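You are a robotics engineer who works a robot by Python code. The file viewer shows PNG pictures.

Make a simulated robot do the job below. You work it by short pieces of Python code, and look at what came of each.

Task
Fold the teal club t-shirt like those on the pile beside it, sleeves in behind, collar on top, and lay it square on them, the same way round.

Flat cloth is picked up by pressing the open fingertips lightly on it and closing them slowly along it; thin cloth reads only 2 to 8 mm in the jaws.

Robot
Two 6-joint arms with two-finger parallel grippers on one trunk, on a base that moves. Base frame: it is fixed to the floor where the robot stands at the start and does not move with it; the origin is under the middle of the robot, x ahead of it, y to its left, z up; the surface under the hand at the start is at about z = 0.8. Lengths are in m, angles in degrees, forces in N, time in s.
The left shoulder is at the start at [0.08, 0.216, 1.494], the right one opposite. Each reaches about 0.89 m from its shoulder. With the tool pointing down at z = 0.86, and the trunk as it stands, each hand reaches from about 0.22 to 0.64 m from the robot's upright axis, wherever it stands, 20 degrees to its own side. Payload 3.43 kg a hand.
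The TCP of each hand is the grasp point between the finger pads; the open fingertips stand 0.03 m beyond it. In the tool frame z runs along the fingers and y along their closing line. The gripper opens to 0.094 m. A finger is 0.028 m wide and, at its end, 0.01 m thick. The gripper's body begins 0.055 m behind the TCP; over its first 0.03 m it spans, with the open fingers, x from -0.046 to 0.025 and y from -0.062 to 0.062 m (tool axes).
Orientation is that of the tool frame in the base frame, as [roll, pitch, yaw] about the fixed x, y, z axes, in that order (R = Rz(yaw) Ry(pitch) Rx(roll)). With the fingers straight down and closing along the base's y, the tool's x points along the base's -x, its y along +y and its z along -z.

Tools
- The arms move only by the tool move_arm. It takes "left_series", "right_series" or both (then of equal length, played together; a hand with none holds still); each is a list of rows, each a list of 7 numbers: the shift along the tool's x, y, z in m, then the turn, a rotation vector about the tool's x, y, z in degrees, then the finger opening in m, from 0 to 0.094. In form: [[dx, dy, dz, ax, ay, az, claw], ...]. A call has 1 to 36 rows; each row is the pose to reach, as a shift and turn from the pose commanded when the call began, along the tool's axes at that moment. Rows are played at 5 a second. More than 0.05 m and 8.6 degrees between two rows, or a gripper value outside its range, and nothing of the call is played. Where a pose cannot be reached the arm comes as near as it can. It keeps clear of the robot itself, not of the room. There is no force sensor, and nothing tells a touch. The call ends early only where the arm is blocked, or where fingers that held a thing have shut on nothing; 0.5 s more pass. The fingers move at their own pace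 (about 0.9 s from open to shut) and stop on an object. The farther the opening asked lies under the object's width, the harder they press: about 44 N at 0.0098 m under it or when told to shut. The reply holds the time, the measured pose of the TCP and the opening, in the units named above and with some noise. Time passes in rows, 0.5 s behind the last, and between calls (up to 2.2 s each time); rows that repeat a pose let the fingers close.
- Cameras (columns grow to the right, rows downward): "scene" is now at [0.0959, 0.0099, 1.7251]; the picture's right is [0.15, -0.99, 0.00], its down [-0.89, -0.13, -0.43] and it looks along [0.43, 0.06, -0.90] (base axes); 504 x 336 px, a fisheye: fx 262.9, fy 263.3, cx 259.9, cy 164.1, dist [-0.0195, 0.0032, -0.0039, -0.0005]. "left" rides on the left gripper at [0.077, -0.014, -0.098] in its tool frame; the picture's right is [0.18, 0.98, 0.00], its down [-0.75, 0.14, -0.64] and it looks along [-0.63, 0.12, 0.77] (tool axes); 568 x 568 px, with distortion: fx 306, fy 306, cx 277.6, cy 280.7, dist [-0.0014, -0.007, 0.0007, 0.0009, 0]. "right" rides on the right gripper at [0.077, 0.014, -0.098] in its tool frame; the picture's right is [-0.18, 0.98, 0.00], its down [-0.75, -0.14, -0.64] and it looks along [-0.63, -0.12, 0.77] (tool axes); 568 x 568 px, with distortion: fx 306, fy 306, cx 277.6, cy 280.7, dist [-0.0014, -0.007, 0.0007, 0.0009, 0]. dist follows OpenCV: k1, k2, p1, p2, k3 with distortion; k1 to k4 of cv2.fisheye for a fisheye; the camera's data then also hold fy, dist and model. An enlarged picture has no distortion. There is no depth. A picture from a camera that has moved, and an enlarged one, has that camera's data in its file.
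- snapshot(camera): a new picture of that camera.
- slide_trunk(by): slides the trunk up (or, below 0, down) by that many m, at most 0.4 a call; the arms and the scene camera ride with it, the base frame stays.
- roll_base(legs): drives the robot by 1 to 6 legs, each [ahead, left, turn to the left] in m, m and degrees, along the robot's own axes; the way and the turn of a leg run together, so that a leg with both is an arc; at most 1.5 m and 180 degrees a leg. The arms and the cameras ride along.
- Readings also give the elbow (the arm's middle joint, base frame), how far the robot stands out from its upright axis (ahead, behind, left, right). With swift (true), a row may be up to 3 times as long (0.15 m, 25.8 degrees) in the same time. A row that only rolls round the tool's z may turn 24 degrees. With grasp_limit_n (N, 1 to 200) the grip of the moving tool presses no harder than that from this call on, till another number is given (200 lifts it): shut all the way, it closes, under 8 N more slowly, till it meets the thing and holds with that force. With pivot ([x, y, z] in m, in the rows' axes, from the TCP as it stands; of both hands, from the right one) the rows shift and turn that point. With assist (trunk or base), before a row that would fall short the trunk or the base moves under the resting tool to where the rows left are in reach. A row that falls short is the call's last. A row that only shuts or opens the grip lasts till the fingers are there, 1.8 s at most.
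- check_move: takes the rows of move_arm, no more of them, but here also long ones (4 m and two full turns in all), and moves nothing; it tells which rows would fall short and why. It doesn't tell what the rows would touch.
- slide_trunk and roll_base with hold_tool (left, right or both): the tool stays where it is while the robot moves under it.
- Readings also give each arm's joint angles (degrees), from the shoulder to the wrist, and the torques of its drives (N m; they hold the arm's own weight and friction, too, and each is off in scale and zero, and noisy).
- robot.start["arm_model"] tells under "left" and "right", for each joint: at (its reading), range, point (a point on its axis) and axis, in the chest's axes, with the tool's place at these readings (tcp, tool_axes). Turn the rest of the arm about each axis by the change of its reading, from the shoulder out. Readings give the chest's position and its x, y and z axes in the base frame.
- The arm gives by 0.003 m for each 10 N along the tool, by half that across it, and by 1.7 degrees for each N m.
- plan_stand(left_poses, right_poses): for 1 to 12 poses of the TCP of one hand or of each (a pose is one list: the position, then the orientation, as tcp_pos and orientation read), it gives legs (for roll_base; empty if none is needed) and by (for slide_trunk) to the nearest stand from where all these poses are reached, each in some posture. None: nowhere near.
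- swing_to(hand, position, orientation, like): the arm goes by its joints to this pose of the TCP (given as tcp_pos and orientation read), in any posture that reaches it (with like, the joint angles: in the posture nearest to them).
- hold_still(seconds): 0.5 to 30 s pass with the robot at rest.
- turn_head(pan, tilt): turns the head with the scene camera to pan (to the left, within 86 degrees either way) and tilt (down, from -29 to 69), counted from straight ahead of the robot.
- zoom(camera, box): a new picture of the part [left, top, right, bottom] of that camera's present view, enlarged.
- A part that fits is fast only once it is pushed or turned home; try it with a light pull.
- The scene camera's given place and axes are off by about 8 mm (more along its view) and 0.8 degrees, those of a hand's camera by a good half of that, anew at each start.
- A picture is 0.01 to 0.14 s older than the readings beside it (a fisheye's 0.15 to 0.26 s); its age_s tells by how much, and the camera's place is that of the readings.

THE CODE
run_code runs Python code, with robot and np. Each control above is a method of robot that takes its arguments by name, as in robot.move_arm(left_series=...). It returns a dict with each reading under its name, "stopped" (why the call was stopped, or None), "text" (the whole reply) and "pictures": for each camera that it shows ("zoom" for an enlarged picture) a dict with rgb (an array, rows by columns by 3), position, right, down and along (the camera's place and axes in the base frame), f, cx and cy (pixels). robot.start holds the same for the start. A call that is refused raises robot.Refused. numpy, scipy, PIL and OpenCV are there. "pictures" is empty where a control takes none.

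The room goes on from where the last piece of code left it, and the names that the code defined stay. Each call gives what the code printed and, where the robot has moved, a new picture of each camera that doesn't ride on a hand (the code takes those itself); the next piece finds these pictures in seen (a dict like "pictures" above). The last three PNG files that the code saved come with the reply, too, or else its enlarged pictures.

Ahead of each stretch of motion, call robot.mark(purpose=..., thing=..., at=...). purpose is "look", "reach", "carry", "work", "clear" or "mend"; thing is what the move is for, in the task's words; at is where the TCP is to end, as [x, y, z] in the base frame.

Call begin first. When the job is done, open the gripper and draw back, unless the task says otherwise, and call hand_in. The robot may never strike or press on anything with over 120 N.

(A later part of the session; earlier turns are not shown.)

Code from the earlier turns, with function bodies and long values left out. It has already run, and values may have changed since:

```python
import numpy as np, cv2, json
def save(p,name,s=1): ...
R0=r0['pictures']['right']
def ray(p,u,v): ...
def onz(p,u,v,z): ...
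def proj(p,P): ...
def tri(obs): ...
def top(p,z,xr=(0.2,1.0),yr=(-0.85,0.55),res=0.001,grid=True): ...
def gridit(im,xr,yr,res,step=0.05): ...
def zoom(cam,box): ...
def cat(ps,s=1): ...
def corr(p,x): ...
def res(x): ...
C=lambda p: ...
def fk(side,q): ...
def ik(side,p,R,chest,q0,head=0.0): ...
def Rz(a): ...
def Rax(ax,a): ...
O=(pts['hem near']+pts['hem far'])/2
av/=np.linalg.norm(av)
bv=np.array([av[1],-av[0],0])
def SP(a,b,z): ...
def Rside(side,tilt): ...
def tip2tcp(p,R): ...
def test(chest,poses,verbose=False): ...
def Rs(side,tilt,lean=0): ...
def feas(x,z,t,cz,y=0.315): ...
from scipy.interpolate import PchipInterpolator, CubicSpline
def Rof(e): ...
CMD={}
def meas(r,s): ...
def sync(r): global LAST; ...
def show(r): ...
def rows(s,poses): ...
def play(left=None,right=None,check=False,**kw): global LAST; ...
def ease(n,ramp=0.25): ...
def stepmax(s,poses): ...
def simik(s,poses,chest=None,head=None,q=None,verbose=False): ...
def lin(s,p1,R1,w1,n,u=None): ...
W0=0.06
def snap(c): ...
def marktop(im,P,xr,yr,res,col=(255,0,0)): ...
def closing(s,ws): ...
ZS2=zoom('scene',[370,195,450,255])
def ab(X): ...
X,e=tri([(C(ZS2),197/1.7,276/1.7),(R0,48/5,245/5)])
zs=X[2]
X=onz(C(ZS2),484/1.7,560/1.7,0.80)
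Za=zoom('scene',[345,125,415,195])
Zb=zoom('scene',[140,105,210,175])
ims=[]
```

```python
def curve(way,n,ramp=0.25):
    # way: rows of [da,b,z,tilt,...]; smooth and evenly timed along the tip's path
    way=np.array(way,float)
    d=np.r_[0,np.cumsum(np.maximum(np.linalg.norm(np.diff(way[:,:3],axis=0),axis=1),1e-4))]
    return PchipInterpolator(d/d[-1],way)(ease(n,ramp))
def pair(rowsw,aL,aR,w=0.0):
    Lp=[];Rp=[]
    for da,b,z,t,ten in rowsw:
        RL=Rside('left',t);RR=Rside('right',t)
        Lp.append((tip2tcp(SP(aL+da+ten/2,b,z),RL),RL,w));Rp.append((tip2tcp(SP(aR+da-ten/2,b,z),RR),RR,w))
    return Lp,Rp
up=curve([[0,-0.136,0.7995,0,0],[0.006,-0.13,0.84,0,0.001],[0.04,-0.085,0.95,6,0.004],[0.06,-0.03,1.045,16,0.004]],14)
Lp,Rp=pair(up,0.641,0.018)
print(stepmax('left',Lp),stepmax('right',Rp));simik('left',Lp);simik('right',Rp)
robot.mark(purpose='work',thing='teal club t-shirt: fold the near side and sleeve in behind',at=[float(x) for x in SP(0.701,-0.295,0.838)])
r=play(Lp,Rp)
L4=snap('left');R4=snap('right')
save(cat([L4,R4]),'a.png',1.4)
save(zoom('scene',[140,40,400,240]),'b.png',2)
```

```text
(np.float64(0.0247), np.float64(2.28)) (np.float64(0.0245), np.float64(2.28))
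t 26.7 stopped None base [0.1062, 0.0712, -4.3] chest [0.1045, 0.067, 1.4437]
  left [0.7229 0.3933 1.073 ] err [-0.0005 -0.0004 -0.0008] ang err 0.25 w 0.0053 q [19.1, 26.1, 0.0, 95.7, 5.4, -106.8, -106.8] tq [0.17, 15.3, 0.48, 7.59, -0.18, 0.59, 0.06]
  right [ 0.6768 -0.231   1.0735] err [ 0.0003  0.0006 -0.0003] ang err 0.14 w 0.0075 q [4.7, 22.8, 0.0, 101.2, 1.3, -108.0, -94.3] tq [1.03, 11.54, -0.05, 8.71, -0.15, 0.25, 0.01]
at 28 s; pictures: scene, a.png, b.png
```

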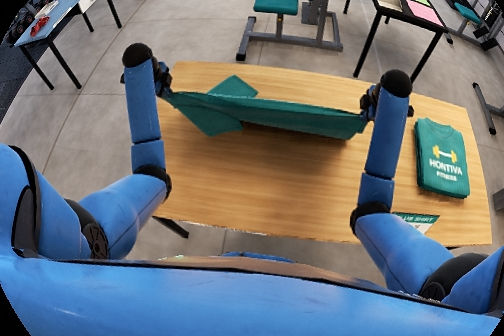

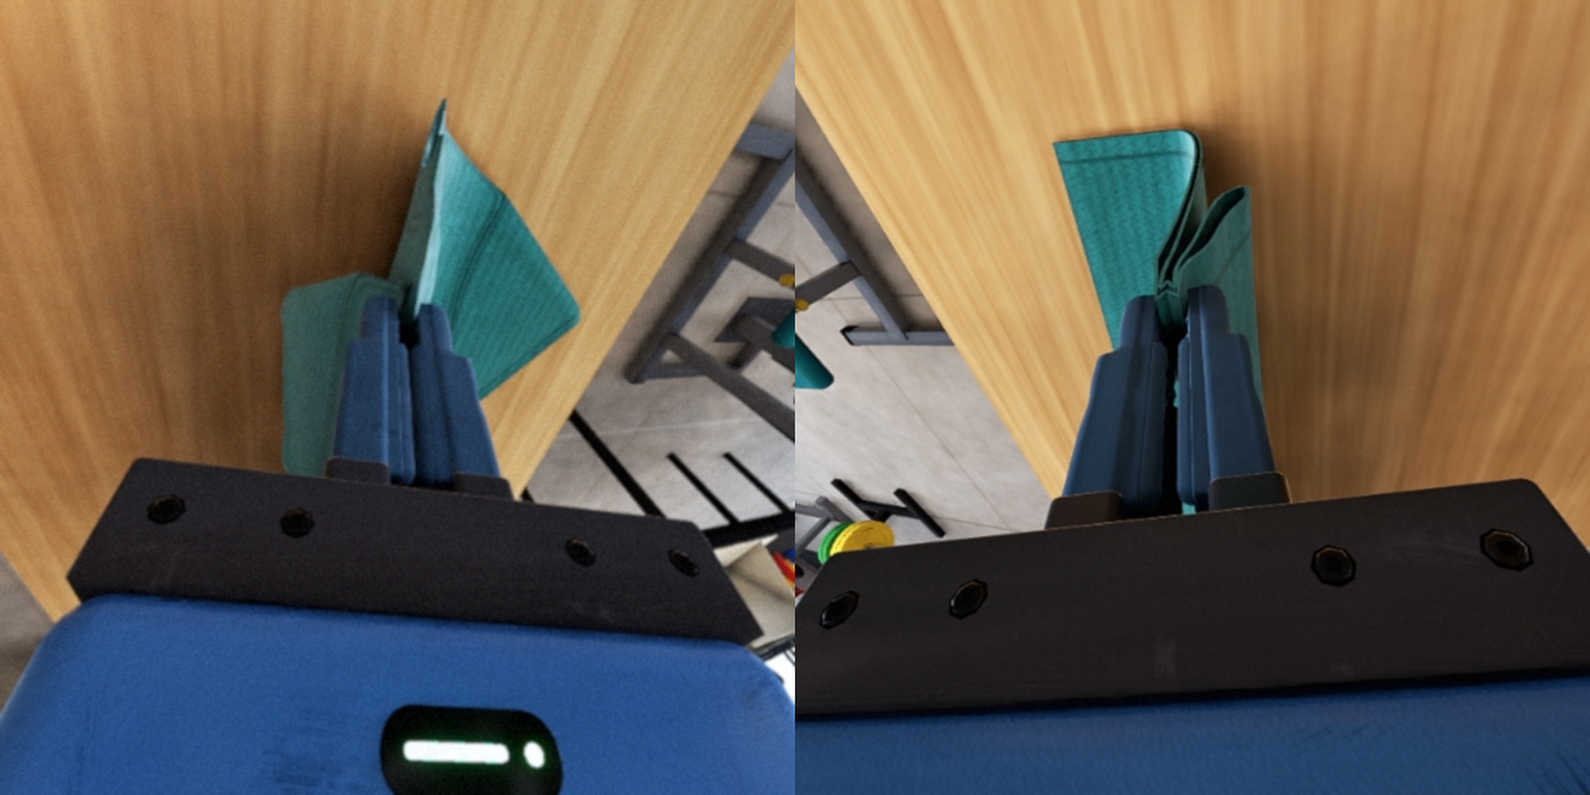

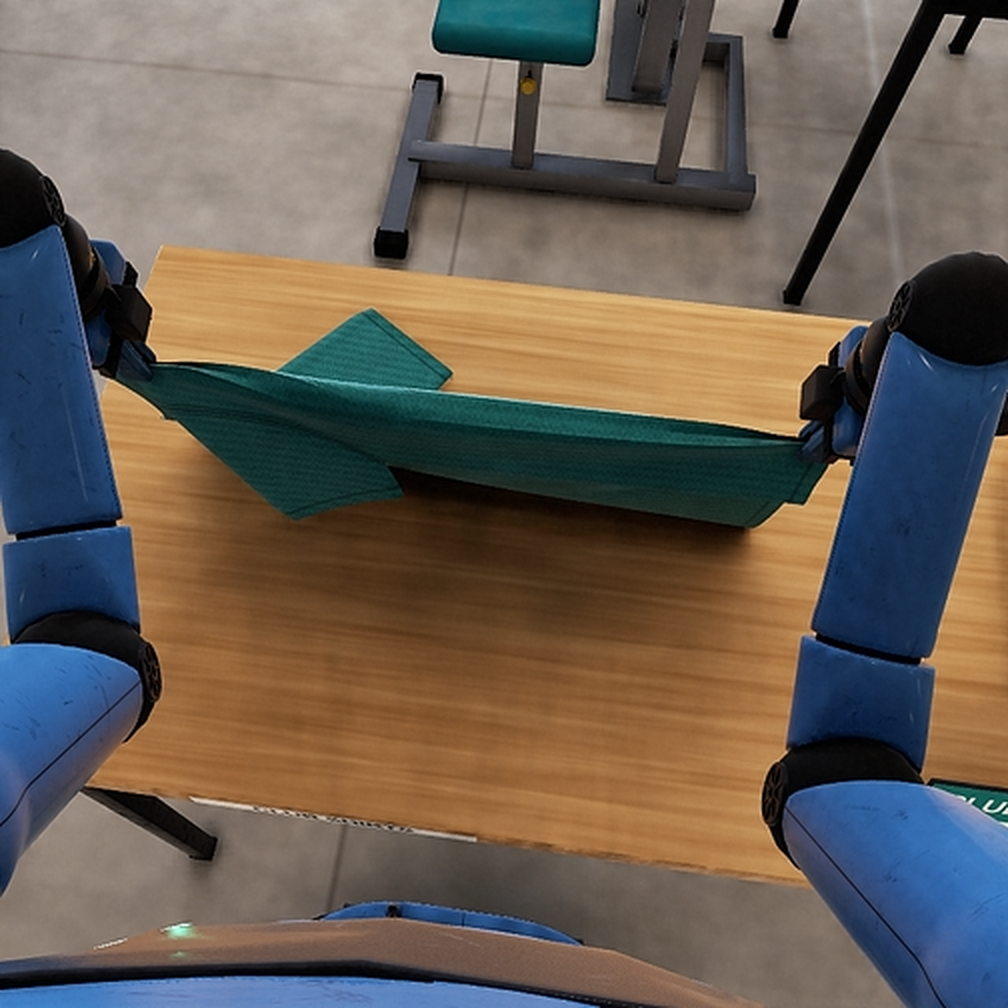

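```python
dn=curve([[0.06,-0.03,1.045,16,0.004],[0.06,-0.062,1.02,22,0.004],[0.06,-0.155,0.918,38,0.004],[0.06,-0.25,0.836,42,0.004],[0.06,-0.282,0.817,42,0.004]],18)
Lp,Rp=pair(dn,0.641,0.018)
print(stepmax('left',Lp),stepmax('right',Rp));simik('left',Lp);simik('right',Rp)
r=play(Lp,Rp)
L5=snap('left');R5=snap('right')
save(cat([L5,R5]),'a.png',1.4)
save(zoom('scene',[140,60,400,260]),'b.png',2)
```

```text
(np.float64(0.0253), np.float64(3.29)) (np.float64(0.0253), np.float64(3.29))
t 31.1 stopped None base [0.1062, 0.0712, -4.3] chest [0.104, 0.0669, 1.4437]
  left [0.5498 0.4066 0.9059] err [ 0.0894 -0.0068  0.0666] ang err 1.71 w 0.005 q [37.3, -15.3, 0.0, 108.0, 26.3, -61.4, -133.6] tq [1.23, 4.58, -0.48, 8.4, 0.46, 0.78, -0.01]
  right [ 0.4943 -0.2179  0.8969] err [ 0.0809 -0.0061  0.0576] ang err 1.14 w 0.0075 q [10.8, -24.4, 0.0, 112.7, 9.2, -48.2, -104.4] tq [0.76, 1.66, -0.15, 10.27, -0.01, 0.47, -0.01]
at 32 s; pictures: scene, a.png, b.png
```

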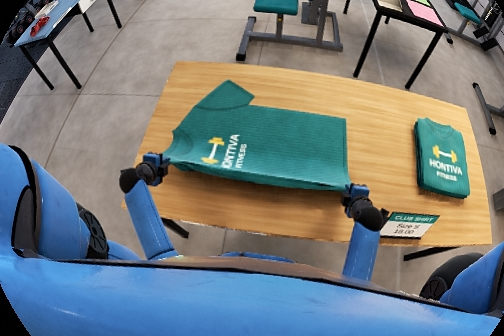

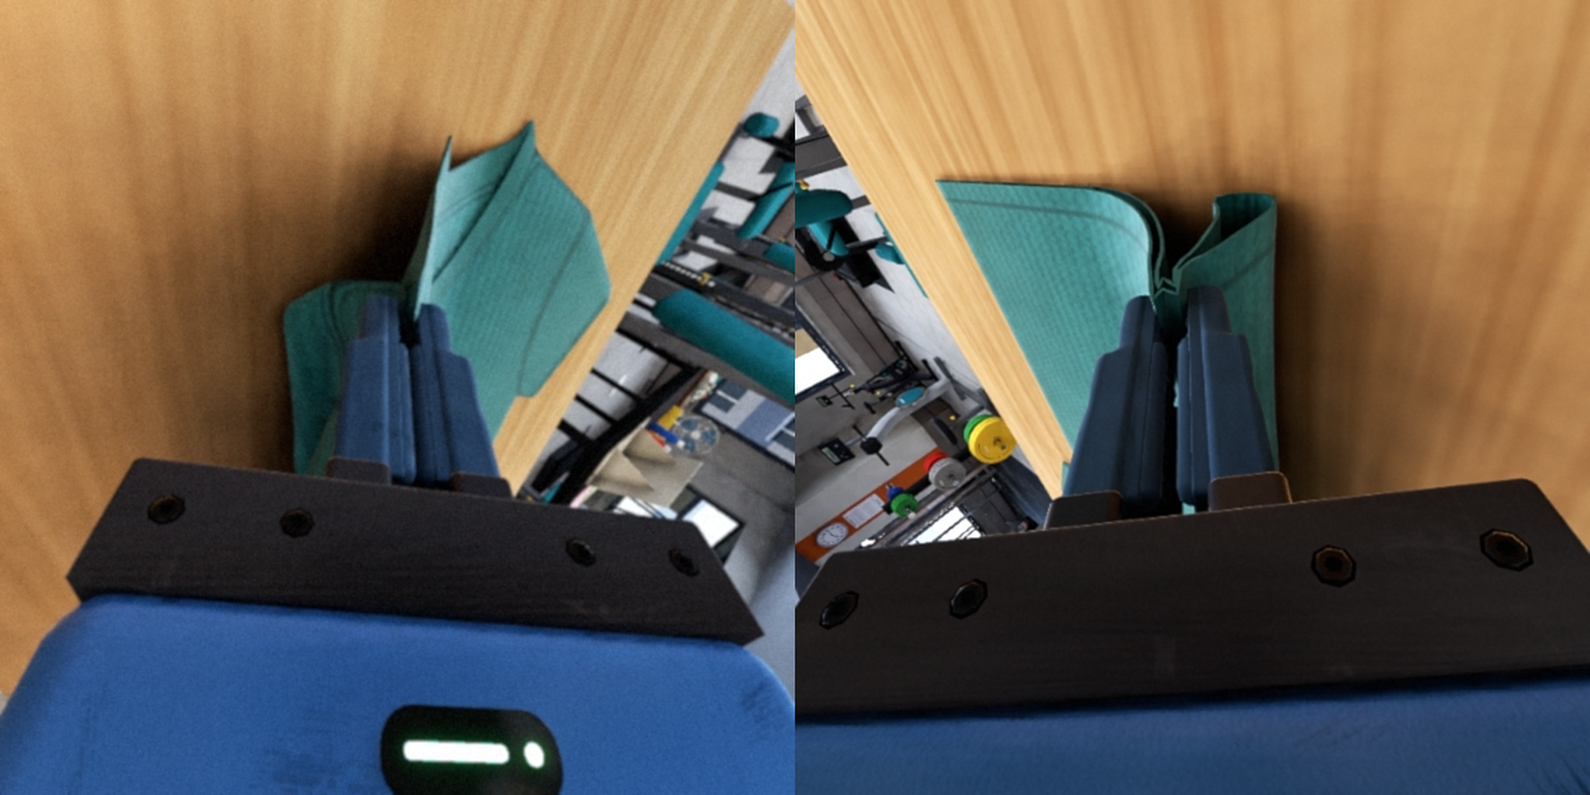

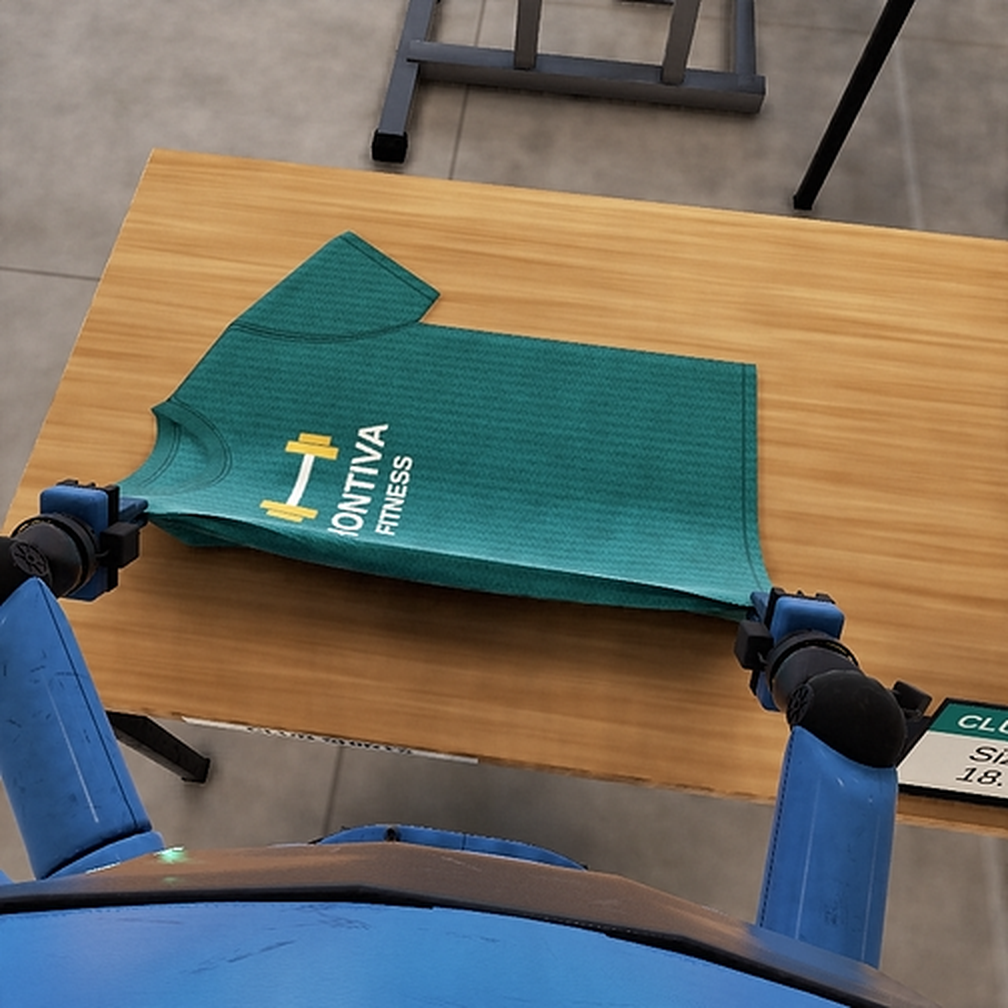

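```python
print(r['text'])
for s,P in (('left',Lp),('right',Rp)):
    p,R=meas(r,s);print(s,'tip',ab(p+0.03*R[:,2]),[round(np.linalg.norm(p-x[0]),4) for x in P[10:]])
print(dn[10:])
```

```text
time_s: 31.1
left_tcp_pos: [0.5498, 0.4066, 0.9059]
left_orientation: [139.7, -0.2, 85.6]
left_gripper_width: 0.005
left_joint angles: [37.3, -15.3, 0.0, 108.0, 26.3, -61.4, -133.6]
left_joint torques: [1.23, 4.58, -0.48, 8.4, 0.46, 0.78, -0.01]
left_elbow: [0.15, 0.243, 1.085]
left hand out of reach, approached as far as the arm can: row 12 (row 12: the arm would meet the robot's body; short by 0.012 m and 0.0 degrees)
right_tcp_pos: [0.4943, -0.2179, 0.8969]
right_orientation: [-139.1, -0.2, -94.5]
right_gripper_width: 0.0075
right_joint angles: [10.8, -24.4, 0.0, 112.7, 9.2, -48.2, -104.4]
right_joint torques: [0.76, 1.66, -0.15, 10.27, -0.01, 0.47, -0.01]
right_elbow: [0.055, -0.124, 1.098]
left joints allow a turn about the tool's z of: [40.0, -300.0]
right joints allow a turn about the tool's z of: [270.0, -60.0]
trunk travel left (down, up): [-0.775, 0.065]
robot x, y, heading: [0.1062, 0.0712, -4.3]
stands out: [0.45, 0.41, 0.48, 0.36]
chest position: [0.104, 0.0669, 1.4437]
chest axes: [[0.997, -0.0768, -0.0001], [0.0768, 0.997, 0.0], [0.0001, 0.0, 1.0]]
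head pan, tilt: [8.5, 64.2]
left tip [ 0.7029 -0.193   0.883 ] [np.float64(0.0125), np.float64(0.0118), np.float64(0.0358), np.float64(0.0596), np.float64(0.0789), np.float64(0.0939), np.float64(0.1049), np.float64(0.1117)]
right tip [ 0.0758 -0.2013  0.8742] [np.float64(0.0249), np.float64(0.0007), np.float64(0.0235), np.float64(0.0473), np.float64(0.0665), np.float64(0.0817), np.float64(0.0927), np.float64(0.0995)]
[[ 0.06   -0.1835  0.8908 39.8498  0.004 ]
 [ 0.06   -0.2011  0.8748 40.7838  0.004 ]
 [ 0.06   -0.2191  0.8594 41.4968  0.004 ]
 [ 0.06   -0.2377  0.8448 41.9173  0.004 ]
 [ 0.06   -0.2534  0.8337 42.      0.004 ]
 [ 0.06   -0.2663  0.8257 42.      0.004 ]
 [ 0.06   -0.276   0.8203 42.      0.004 ]
 [ 0.06   -0.282   0.817  42.      0.004 ]]
at 32 s; pictures: none, as the robot has not moved
```

```python
sync(r)
def chk(Lp,Rp,off=np.zeros(3)):
    a={}
    if Lp is not None: a['left_series']=rows('left',[(p-off,R,w) for p,R,w in Lp])
    if Rp is not None: a['right_series']=rows('right',[(p-off,R,w) for p,R,w in Rp])
    return robot.check_move(**a)['text']
for t in (10,15,20,25,30):
    dn=curve([[0.06,-0.205,0.875,38,0.004],[0.06,-0.25,0.842,(38+t)/2-3,0.004],[0.06,-0.282,0.817,t,0.004]],8)
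    Lp,Rp=pair(dn,0.641,0.018)
    print(t,'here:',chk(Lp,Rp)[:400])
    print(t,'left 0.07:',chk(Lp,Rp,0.07*av)[:400])
```

```text
10 here: left hand would fall short: row 1 (row 1: the arm would meet the robot's body; short by 0.014 m and 3.0 degrees; another posture of the arm reaches the last pose; with assist the robot looks for a place from which the rows are in reach)
10 left 0.07: left hand would fall short: row 1, 2, 3, 4, 5, 6, 7, 8 (row 1: the arm would meet the robot's body; short by 0.071 m and 4.0 degrees; another posture of the arm reaches the last pose; with assist the robot looks for a place from which the rows are in reach)
right hand would fall short: row 1 (row 1: the arm would meet the robot's body; short by 0.009 m and 1.0 degrees; another posture of the arm r
15 here: left hand would fall short: row 1, 2, 3, 4, 5, 6, 7, 8 (row 1: the arm would meet the robot's body; short by 0.015 m and 3.0 degrees; another posture of the arm reaches the last pose; with assist the robot looks for a place from which the rows are in reach)
15 left 0.07: left hand would fall short: row 1, 2, 3, 4, 5, 6, 7, 8 (row 1: the arm would meet the robot's body; short by 0.071 m and 4.0 degrees; another posture of the arm reaches the last pose; with assist the robot looks for a place from which the rows are in reach)
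right hand would fall short: row 1, 2, 3, 4, 5, 6, 7, 8 (row 1: the arm would meet the robot's body; short by 0.01 m and 1.0 degrees; another 
20 here: left hand would fall short: row 1, 2, 3, 4, 5, 6, 7, 8 (row 1: the arm would meet the robot's body; short by 0.015 m and 3.0 degrees; the last pose is in reach with the trunk moved by -0.15 m; with assist the robot looks for a place from which the rows are in reach)
20 left 0.07: left hand would fall short: row 1, 2, 3, 4, 5, 6, 7, 8 (row 1: the arm would meet the robot's body; short by 0.071 m and 4.0 degrees; the last pose is in reach with the trunk moved by 0.05 m; with assist the robot looks for a place from which the rows are in reach)
right hand would fall short: row 1, 2, 3, 4, 5, 6, 7, 8 (row 1: the arm would meet the robot's body; short by 0.013 m and 1.0 degrees;
25 here: left hand would fall short: row 1, 2, 3, 4, 5, 6, 7, 8 (row 1: the arm would meet the robot's body; short by 0.016 m and 3.0 degrees; the last pose is in reach with the trunk moved by -0.2 m; with assist the robot looks for a place from which the rows are in reach)
25 left 0.07: left hand would fall short: row 1, 2, 3, 4, 5, 6, 7, 8 (row 1: the arm would meet the robot's body; short by 0.071 m and 4.0 degrees; no clear posture reaches the last pose from here; it does with the base 0.071 m ahead and 0.071 to the left; it does with the tool turned by [1.0, 15.0, 0.0] degrees about the base axes; with assist the robot looks for a place from which the rows are in reach)
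right
30 here: left hand would fall short: row 1, 2, 3, 4, 5, 6, 7, 8 (row 1: the arm would meet the robot's body; short by 0.016 m and 3.0 degrees; the last pose is in reach with the trunk moved by -0.25 m; with assist the robot looks for a place from which the rows are in reach)
30 left 0.07: left hand would fall short: row 1, 2, 3, 4, 5, 6, 7, 8 (row 1: the arm would meet the robot's body; short by 0.071 m and 4.0 degrees; no clear posture reaches the last pose from here; it does with the base 0.071 m ahead and 0.071 to the left; it does with the tool turned by [1.0, 15.0, 0.0] degrees about the base axes; with assist the robot looks for a place from which the rows are in reach)
right
at 32 s; pictures: scene
```

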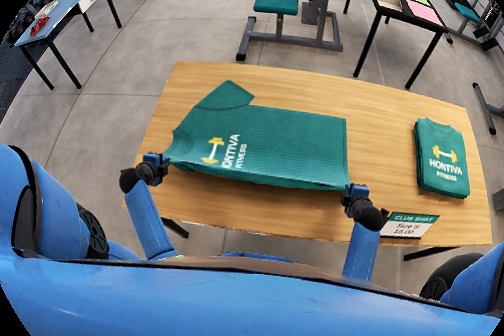

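```python
for u,v in ((1276,197),(1216,198)):
    for z in (0.803,0.815): print('flap end',ab(onz(R5,(u-795)/1.4,v/1.4,z)))
print('far hem corner',ab(onz(R5,(938-795)/1.4,181/1.4,0.804)))
S5=zoom('scene',[140,60,400,260])
for nm,(u,v) in {'far hem':(756,365),'far pit':(420,322),'far tip':(349,232),'far col':(151,409),'near sh':(190,546)}.items(): print(nm,ab(onz(C(S5),u/2,v/2,0.805)))
for b,z,t in ((-0.28,1.04,25),(-0.26,1.04,25),(-0.24,1.04,25),(-0.26,1.04,30),(-0.24,1.04,20),(-0.22,1.04,25),(-0.02,0.8,0),(-0.03,0.8,0),(-0.05,0.817,-8)):
    Lp,Rp=pair([[0.06,-0.15,0.95,25,0.004],[0.06,b,z,t,0.004]],0.641,0.018)
    print(b,z,t,chk(Lp,Rp)[:330].replace('\n',' | '))
save(cat([zoom('left',[170,60,470,360]),zoom('right',[80,60,380,360])]),'a.png',1.3)
```

```text
flap end [ 0.0556 -0.1948  0.803 ]
flap end [ 0.0514 -0.2025  0.815 ]
flap end [ 0.0572 -0.1633  0.803 ]
flap end [ 0.0529 -0.1734  0.815 ]
far hem corner [0.0538 0.1485 0.804 ]
far hem [0.0578 0.1377 0.805 ]
far pit [0.4713 0.1431 0.805 ]
far tip [0.5861 0.2748 0.805 ]
far col [ 0.764  -0.0278  0.805 ]
near sh [ 0.6719 -0.1923  0.805 ]
-0.28 1.04 25 right hand would fall short: row 2 (row 2: joint 3 at its end (1 is at the shoulder); short by 0.009 m and 0.0 degrees; the last pose is in reach with the trunk moved by 0.05 m; with assist the robot looks for a place from which the rows are in reach)
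-0.26 1.04 25 every row is in reach
-0.24 1.04 25 every row is in reach
-0.26 1.04 30 every row is in reach
-0.24 1.04 20 every row is in reach
-0.22 1.04 25 every row is in reach
-0.02 0.8 0 left hand would fall short: row 2 (row 2: the arm is stretched; short by 0.004 m and 0.0 degrees; the last pose is in reach with the trunk moved by -0.1 m; with assist the robot looks for a place from which the rows are in reach)
-0.03 0.8 0 every row is in reach
-0.05 0.817 -8 every row is in reach
at 32 s; pictures: scene, a.png
```

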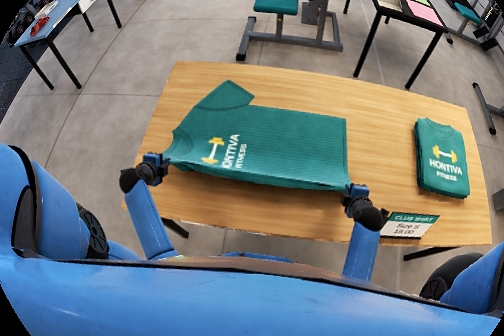

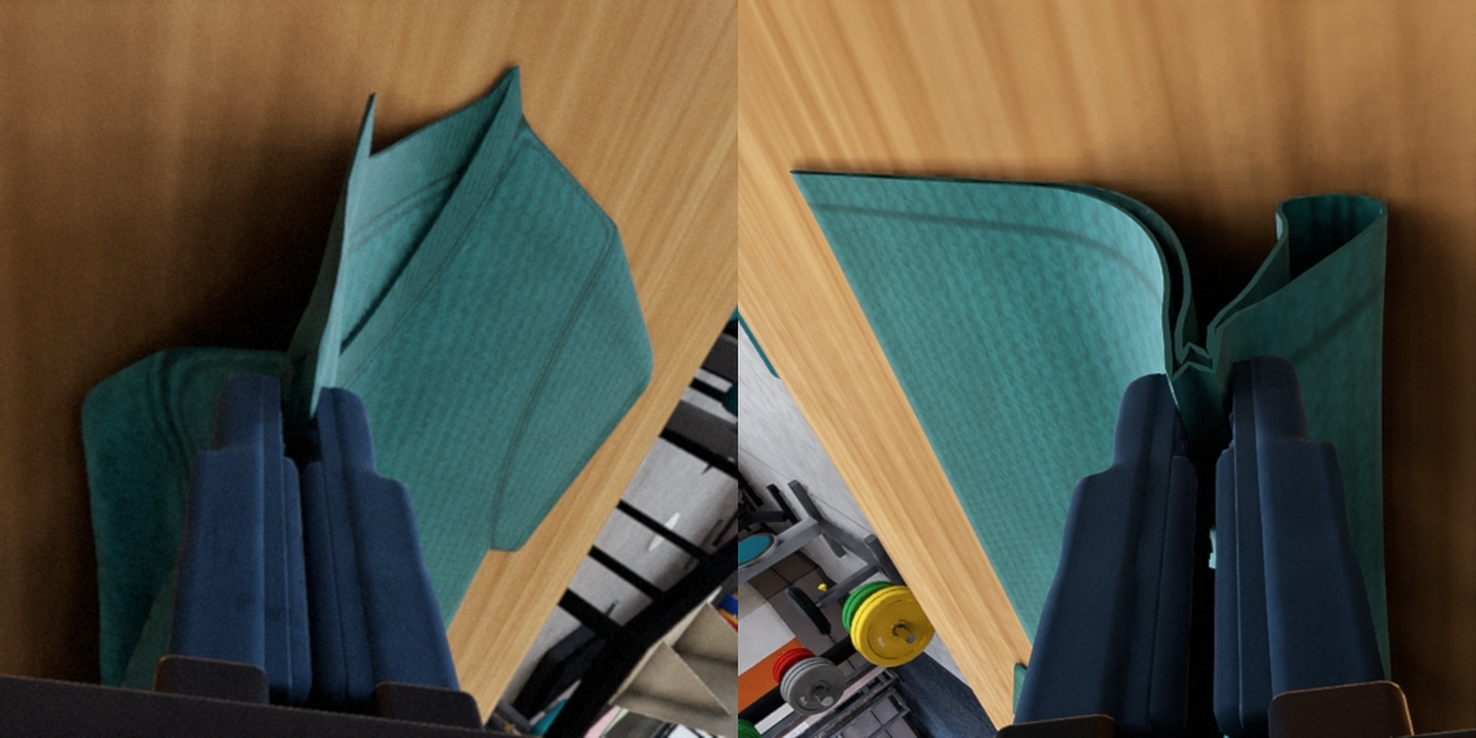

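```python
def path2(s,a,way,n,w=0.0,ramp=0.25):
    # from the present pose through rows of [b,z,tilt]
    p,R,_=CMD[s];t0=ab(p+0.03*R[:,2]);tl=np.degrees(np.arctan2(R[:,2]@bv,-R[2,2]))
    c=curve([[t0[0],t0[1],t0[2],tl]]+[[a,*x] for x in way],n,ramp)
    out=[]
    for aa,b,z,t in c:
        R=Rside(s,t);out.append((tip2tcp(SP(aa,b,z),R),R,w))
    return out
way=[[-0.228,0.861,24],[-0.256,0.838,15],[-0.281,0.817,10]]
Lp=path2('left',0.703,way,8);Rp=path2('right',0.076,way,8)
print(stepmax('left',Lp),stepmax('right',Rp))
txt=chk(Lp,Rp);print(txt)
if txt.startswith('every row'):
    r=play(Lp,Rp)
    L6=snap('left');R6=snap('right')
    save(cat([L6,R6]),'a.png',1.4)
    save(zoom('scene',[140,60,400,260]),'b.png',2)
```

```text
(np.float64(0.0157), np.float64(6.2)) (np.float64(0.0141), np.float64(7.55))
every row is in reach
t 33.6 stopped None base [0.1062, 0.0712, -4.3] chest [0.1042, 0.0668, 1.4437]
  left [0.476  0.4118 0.8464] err [-0.0002 -0.0004 -0.0001] ang err 0.33 w 0.005 q [34.5, -12.3, 0.0, 102.9, 5.8, -82.4, -124.5] tq [-0.23, 4.76, 0.34, 7.21, -0.03, 0.29, 0.05]
  right [ 0.4297 -0.2133  0.8466] err [ 0.0004 -0.0003  0.0001] ang err 0.36 w 0.0053 q [9.7, -19.1, 0.0, 108.4, 2.0, -79.5, -100.3] tq [0.5, 2.28, -0.24, 9.15, -0.16, -0.03, 0.0]
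at 34 s; pictures: scene, a.png, b.png
```

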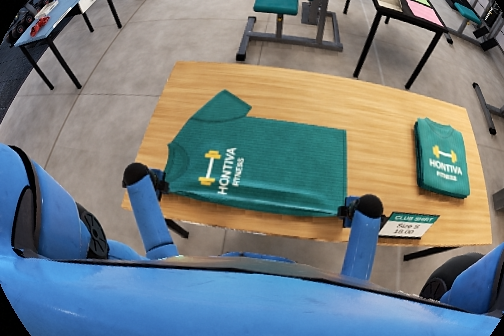

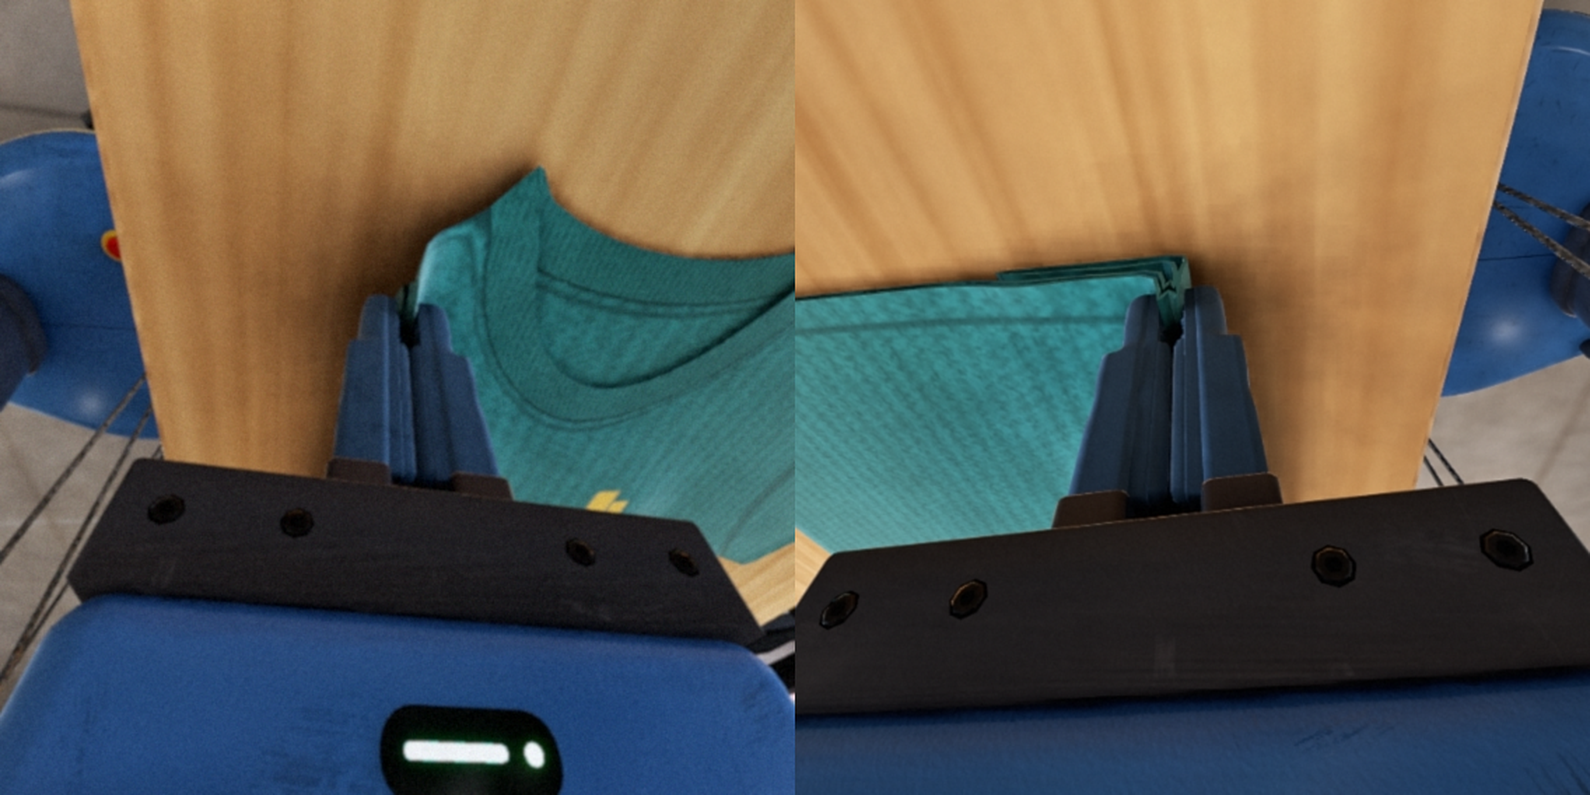

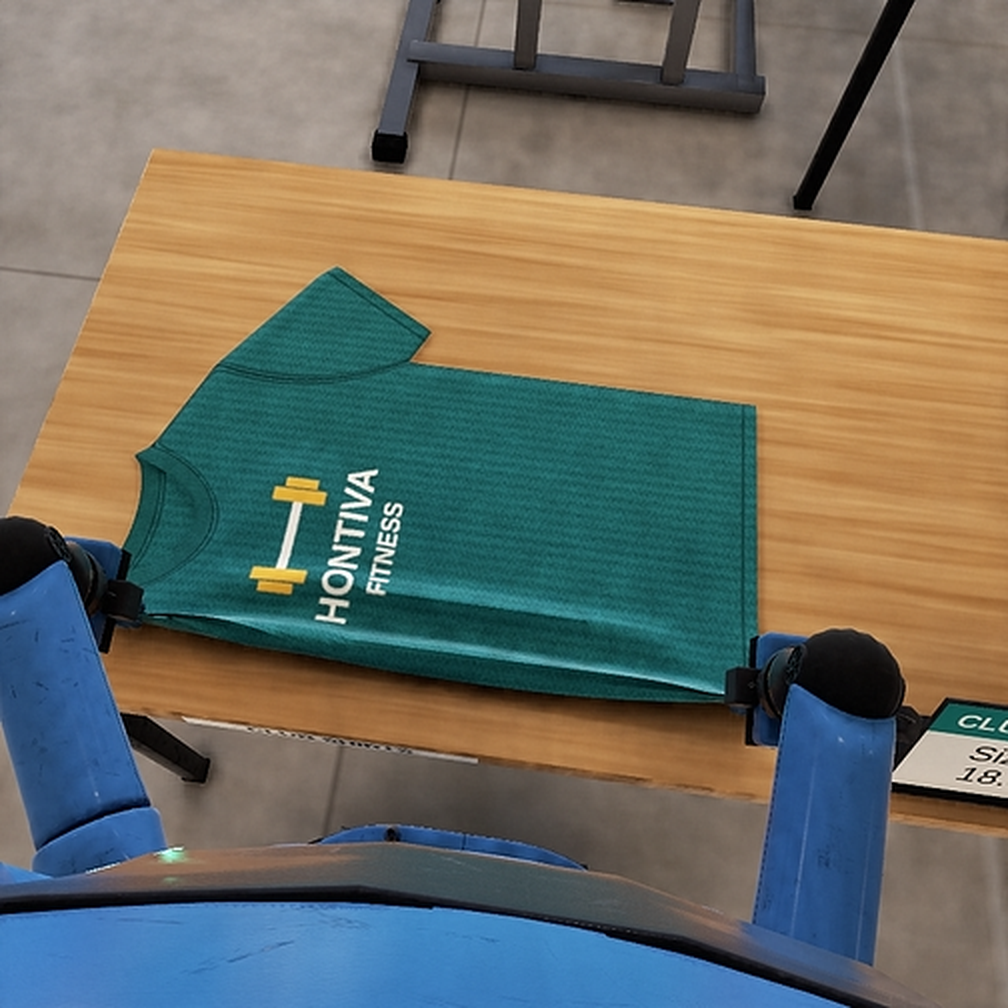

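```python
S6=zoom('scene',[140,60,400,260])
for nm,(u,v) in {'far hem':(756,406),'far pit':(411,361),'far tip':(336,266),'far col':(135,456),'far sh':(218,365),'H foot':(344,625),'A foot':(377,469)}.items(): print(nm,ab(onz(C(S6),u/2,v/2,0.805)))
print('col near',ab(onz(L6,541/1.4,167/1.4,0.812)))
def path3(s,way,n,ramp=0.25):
    # from the present command through rows of [a,b,z,tilt,w] of the fingertips
    p,R,w=CMD[s];t0=ab(p+0.03*R[:,2]);tl=np.degrees(np.arctan2(R[:,2]@bv,-R[2,2]))
    c=curve([[t0[0],t0[1],t0[2],tl,w]]+way,n,ramp)
    return [(tip2tcp(SP(aa,b,z),Rside(s,t)),Rside(s,t),w) for aa,b,z,t,w in c]
def P3(s,a,b,z,t,w): return (tip2tcp(SP(a,b,z),Rside(s,t)),Rside(s,t),w)
rel=[(-0.283,0.817,9,0.012),(-0.286,0.818,7.5,0.022),(-0.289,0.819,6,0.032),(-0.292,0.822,5,0.04),(-0.293,0.83,4,0.045)]
Lp=[P3('left',0.703,*x) for x in rel];Rp=[P3('right',0.076,*x) for x in rel]
go=curve([[0,-0.293,0.83,4,0.045],[0,-0.28,0.865,3,0.05],[0,-0.2,0.885,1,0.055],[0,-0.1,0.875,0,0.06],[0,-0.04,0.845,0,0.06]],11)
Lp+=[P3('left',0.703-0.002*i/10,*x[1:]) for i,x in enumerate(go)];Rp+=[P3('right',0.076,*x[1:]) for x in go]
print(stepmax('left',Lp),stepmax('right',Rp))
txt=chk(Lp,Rp);print(txt)
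```

```text
far hem [0.0586 0.0781 0.805 ]
far pit [0.4731 0.0835 0.805 ]
far tip [0.5919 0.2159 0.805 ]
far col [ 0.764  -0.0919  0.805 ]
far sh [0.7023 0.0443 0.805 ]
H foot [ 0.4891 -0.2574  0.805 ]
A foot [ 0.4876 -0.0694  0.805 ]
col near [ 0.7585 -0.2449  0.812 ]
(np.float64(0.0363), np.float64(1.5)) (np.float64(0.0363), np.float64(1.5))
every row is in reach
at 34 s; pictures: scene, 081_zoom.png
```

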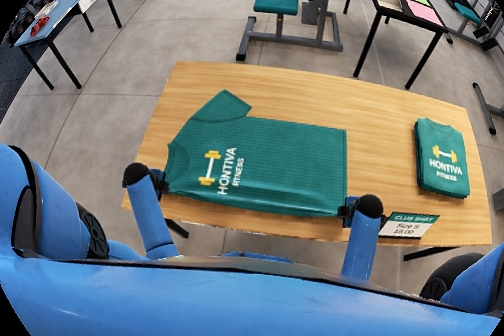

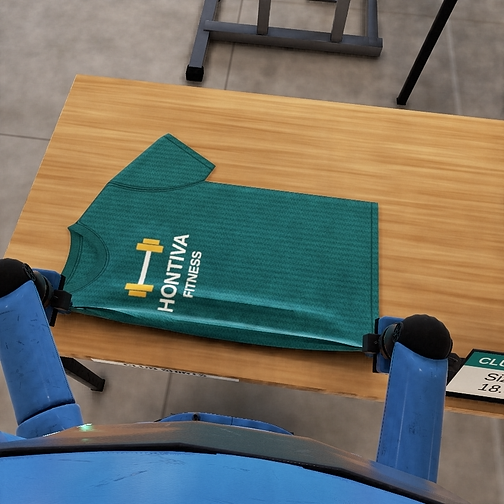

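```python
robot.mark(purpose='clear',thing='teal club t-shirt (near fold)',at=[float(x) for x in Lp[5][0]])
robot.mark(purpose='reach',thing='teal club t-shirt (shoulder and hem, far fold line)',at=[float(x) for x in SP(0.70,-0.036,0.83)])
r=play(Lp,Rp)
L7=snap('left');R7=snap('right')
save(cat([L7,R7]),'a.png',1.4)
S7=zoom('scene',[140,60,400,260]);save(S7,'b.png',2)
save(top(C(S7),0.808,xr=(0.3,1.0),yr=(-0.35,0.55),res=0.0008),'c.png')
```

```text
t 37.4 stopped None base [0.1062, 0.0712, -4.3] chest [0.1039, 0.0668, 1.4437]
  left [0.7213 0.3925 0.8751] err [-0.0003  0.0007  0.0001] ang err 0.41 w 0.0605 q [17.2, 32.0, 0.0, 50.8, 0.4, -83.0, -107.2] tq [-0.11, 16.54, 0.65, 7.75, 0.03, -0.07, -0.02]
  right [ 0.6753 -0.2309  0.8747] err [ 0.0005  0.0005 -0.0003] ang err 0.36 w 0.0607 q [4.2, 27.5, 0.0, 58.5, 0.2, -86.0, -94.6] tq [0.09, 11.81, -0.14, 9.02, 0.06, -0.09, -0.01]
at 37 s; pictures: scene, a.png, b.png, c.png
```

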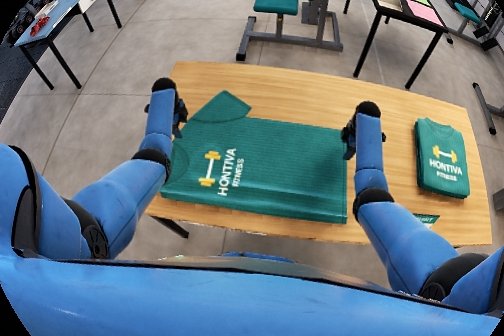

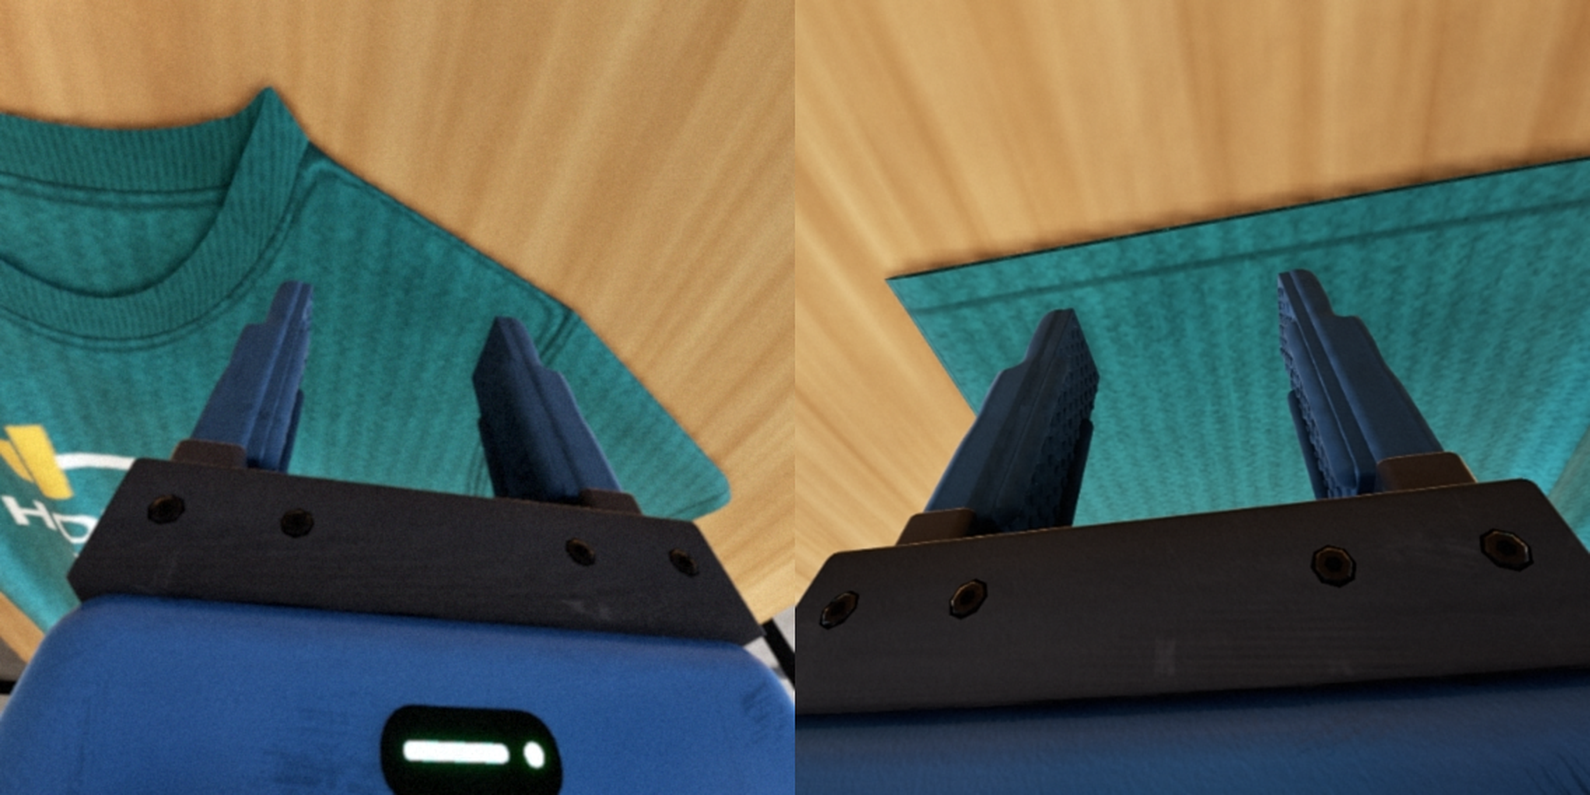

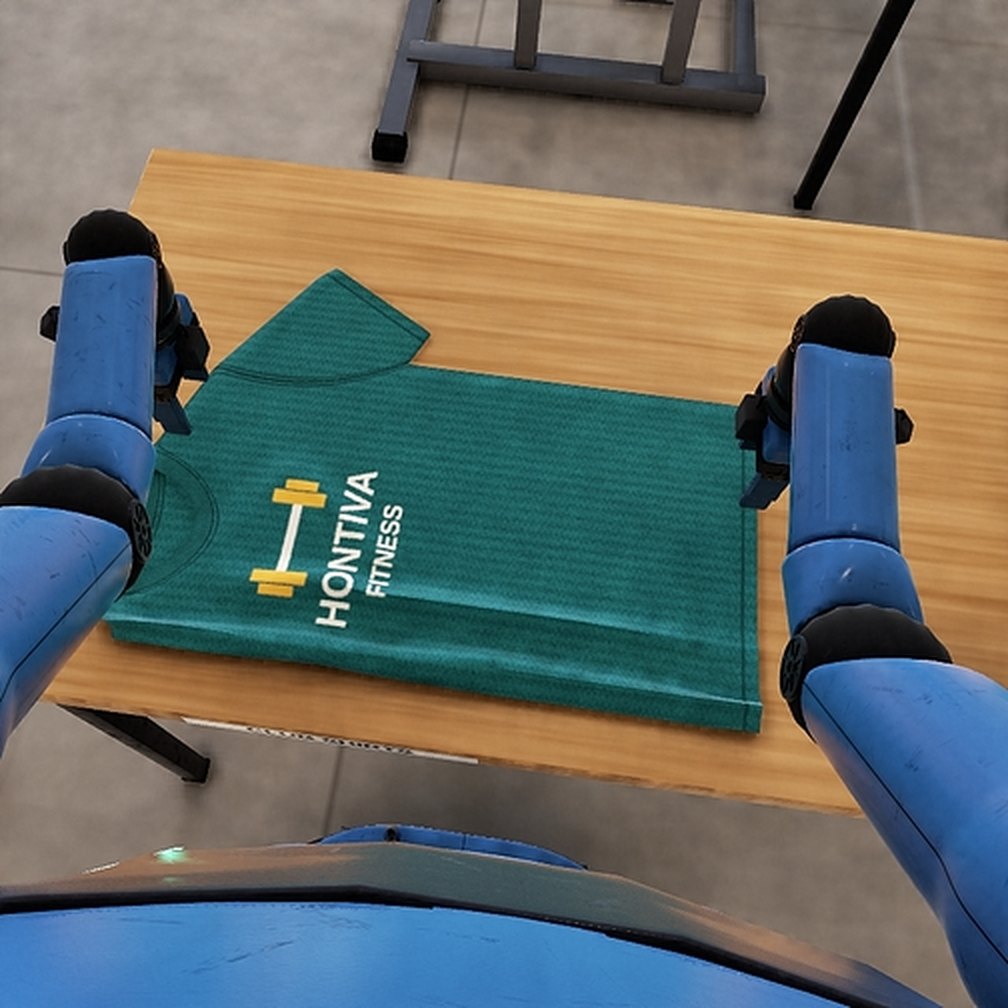

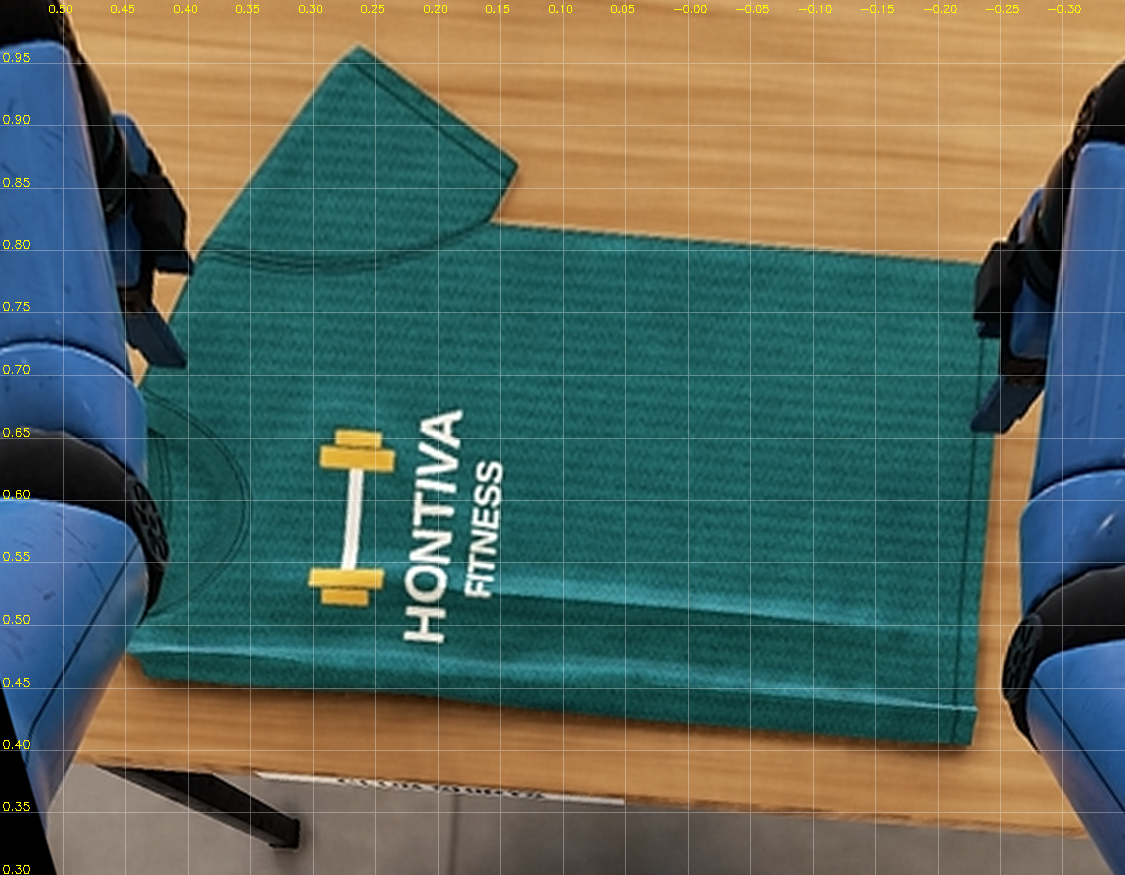

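```python
for nm,(p,u,v) in {'far sh':(L7,571,310),'colb':(L7,308,141),'col':(L7,268,87),'hem':(R7,888-795,279),'hem2':(R7,1585-795,158)}.items(): print(nm,ab(onz(p,u/1.4,v/1.4,0.805)))
for nm,(u,v) in {'near hem':(760,733),'near sh':(113,640),'mid':(430,682)}.items(): print(nm,ab(onz(C(S7),u/2,v/2,0.806)))
aL,aR,bF=0.700,0.073,-0.038
up2=curve([[0,bF,0.7995,0,0],[0,bF-0.022,0.835,0,0.001],[0,-0.16,0.935,8,0.003],[0,-0.235,1.005,20,0.004],[0,-0.262,1.045,25,0.004]],16)
dn2=curve([[0,-0.262,1.045,25,0.004],[0,-0.23,1.01,17,0.004],[0,-0.155,0.915,-2,0.004],[0,-0.085,0.845,-12,0.004],[0,-0.056,0.82,-10,0.004]],18)
Lp,Rp=pair(np.r_[up2,dn2],aL,aR)
print(chk(Lp,Rp))
```

```text
far sh [0.7012 0.0414 0.805 ]
colb [ 0.7459 -0.0766  0.805 ]
col [ 0.7589 -0.0902  0.805 ]
hem [0.0545 0.0828 0.805 ]
hem2 [ 0.0571 -0.1865  0.805 ]
near hem [ 0.0588 -0.3103  0.806 ]
near sh [ 0.7217 -0.307   0.806 ]
mid [ 0.3909 -0.305   0.806 ]
every row is in reach
at 37 s; pictures: scene
```

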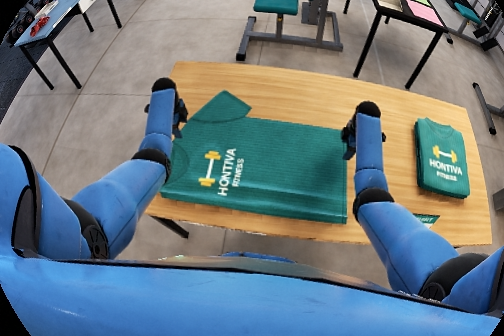

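```python
aL,aR=0.702,0.077
Lp=lin('left',SP(aL,bF,0.8305),Rside('left',0),W0,5);Rp=lin('right',SP(aR,bF,0.8305),Rside('right',0),W0,5)
ws=[0.06,0.06,0.055,0.05,0.045,0.04,0.035,0.03,0.025,0.02,0.015,0.01,0.004,0.0]
zs=np.linspace(0.8299,0.8286,len(ws))
Lp+=[(SP(aL,bF,z),Rside('left',0),w) for z,w in zip(zs,ws)];Rp+=[(SP(aR,bF,z),Rside('right',0),w) for z,w in zip(zs,ws)]
print(chk(Lp,Rp))
r=play(Lp,Rp)
L8=snap('left');R8=snap('right')
save(cat([L8,R8]),'a.png',1.4)
save(cat([zoom('left',[200,130,380,310]),zoom('right',[180,130,360,310])]),'b.png',1.3)
```

```text
every row is in reach
t 63.8 stopped None base [0.1062, 0.0712, -4.3] chest [0.1019, 0.067, 1.4437]
  left [0.7238 0.3935 0.8324] err [0.0002 0.0008 0.0038] ang err 0.43 w 0.0075 q [17.2, 37.9, 0.0, 32.0, 0.4, -69.8, -107.2] tq [0.95, 14.86, 0.02, 5.0, -0.19, -0.04, 0.06]
  right [ 0.6775 -0.2299  0.8327] err [0.0007 0.0007 0.0041] ang err 0.3 w 0.0037 q [4.1, 31.0, 0.0, 44.4, 0.2, -75.4, -94.5] tq [0.26, 10.44, -0.12, 6.06, 0.02, 0.35, -0.03]
at 64 s; pictures: scene, a.png, b.png
```

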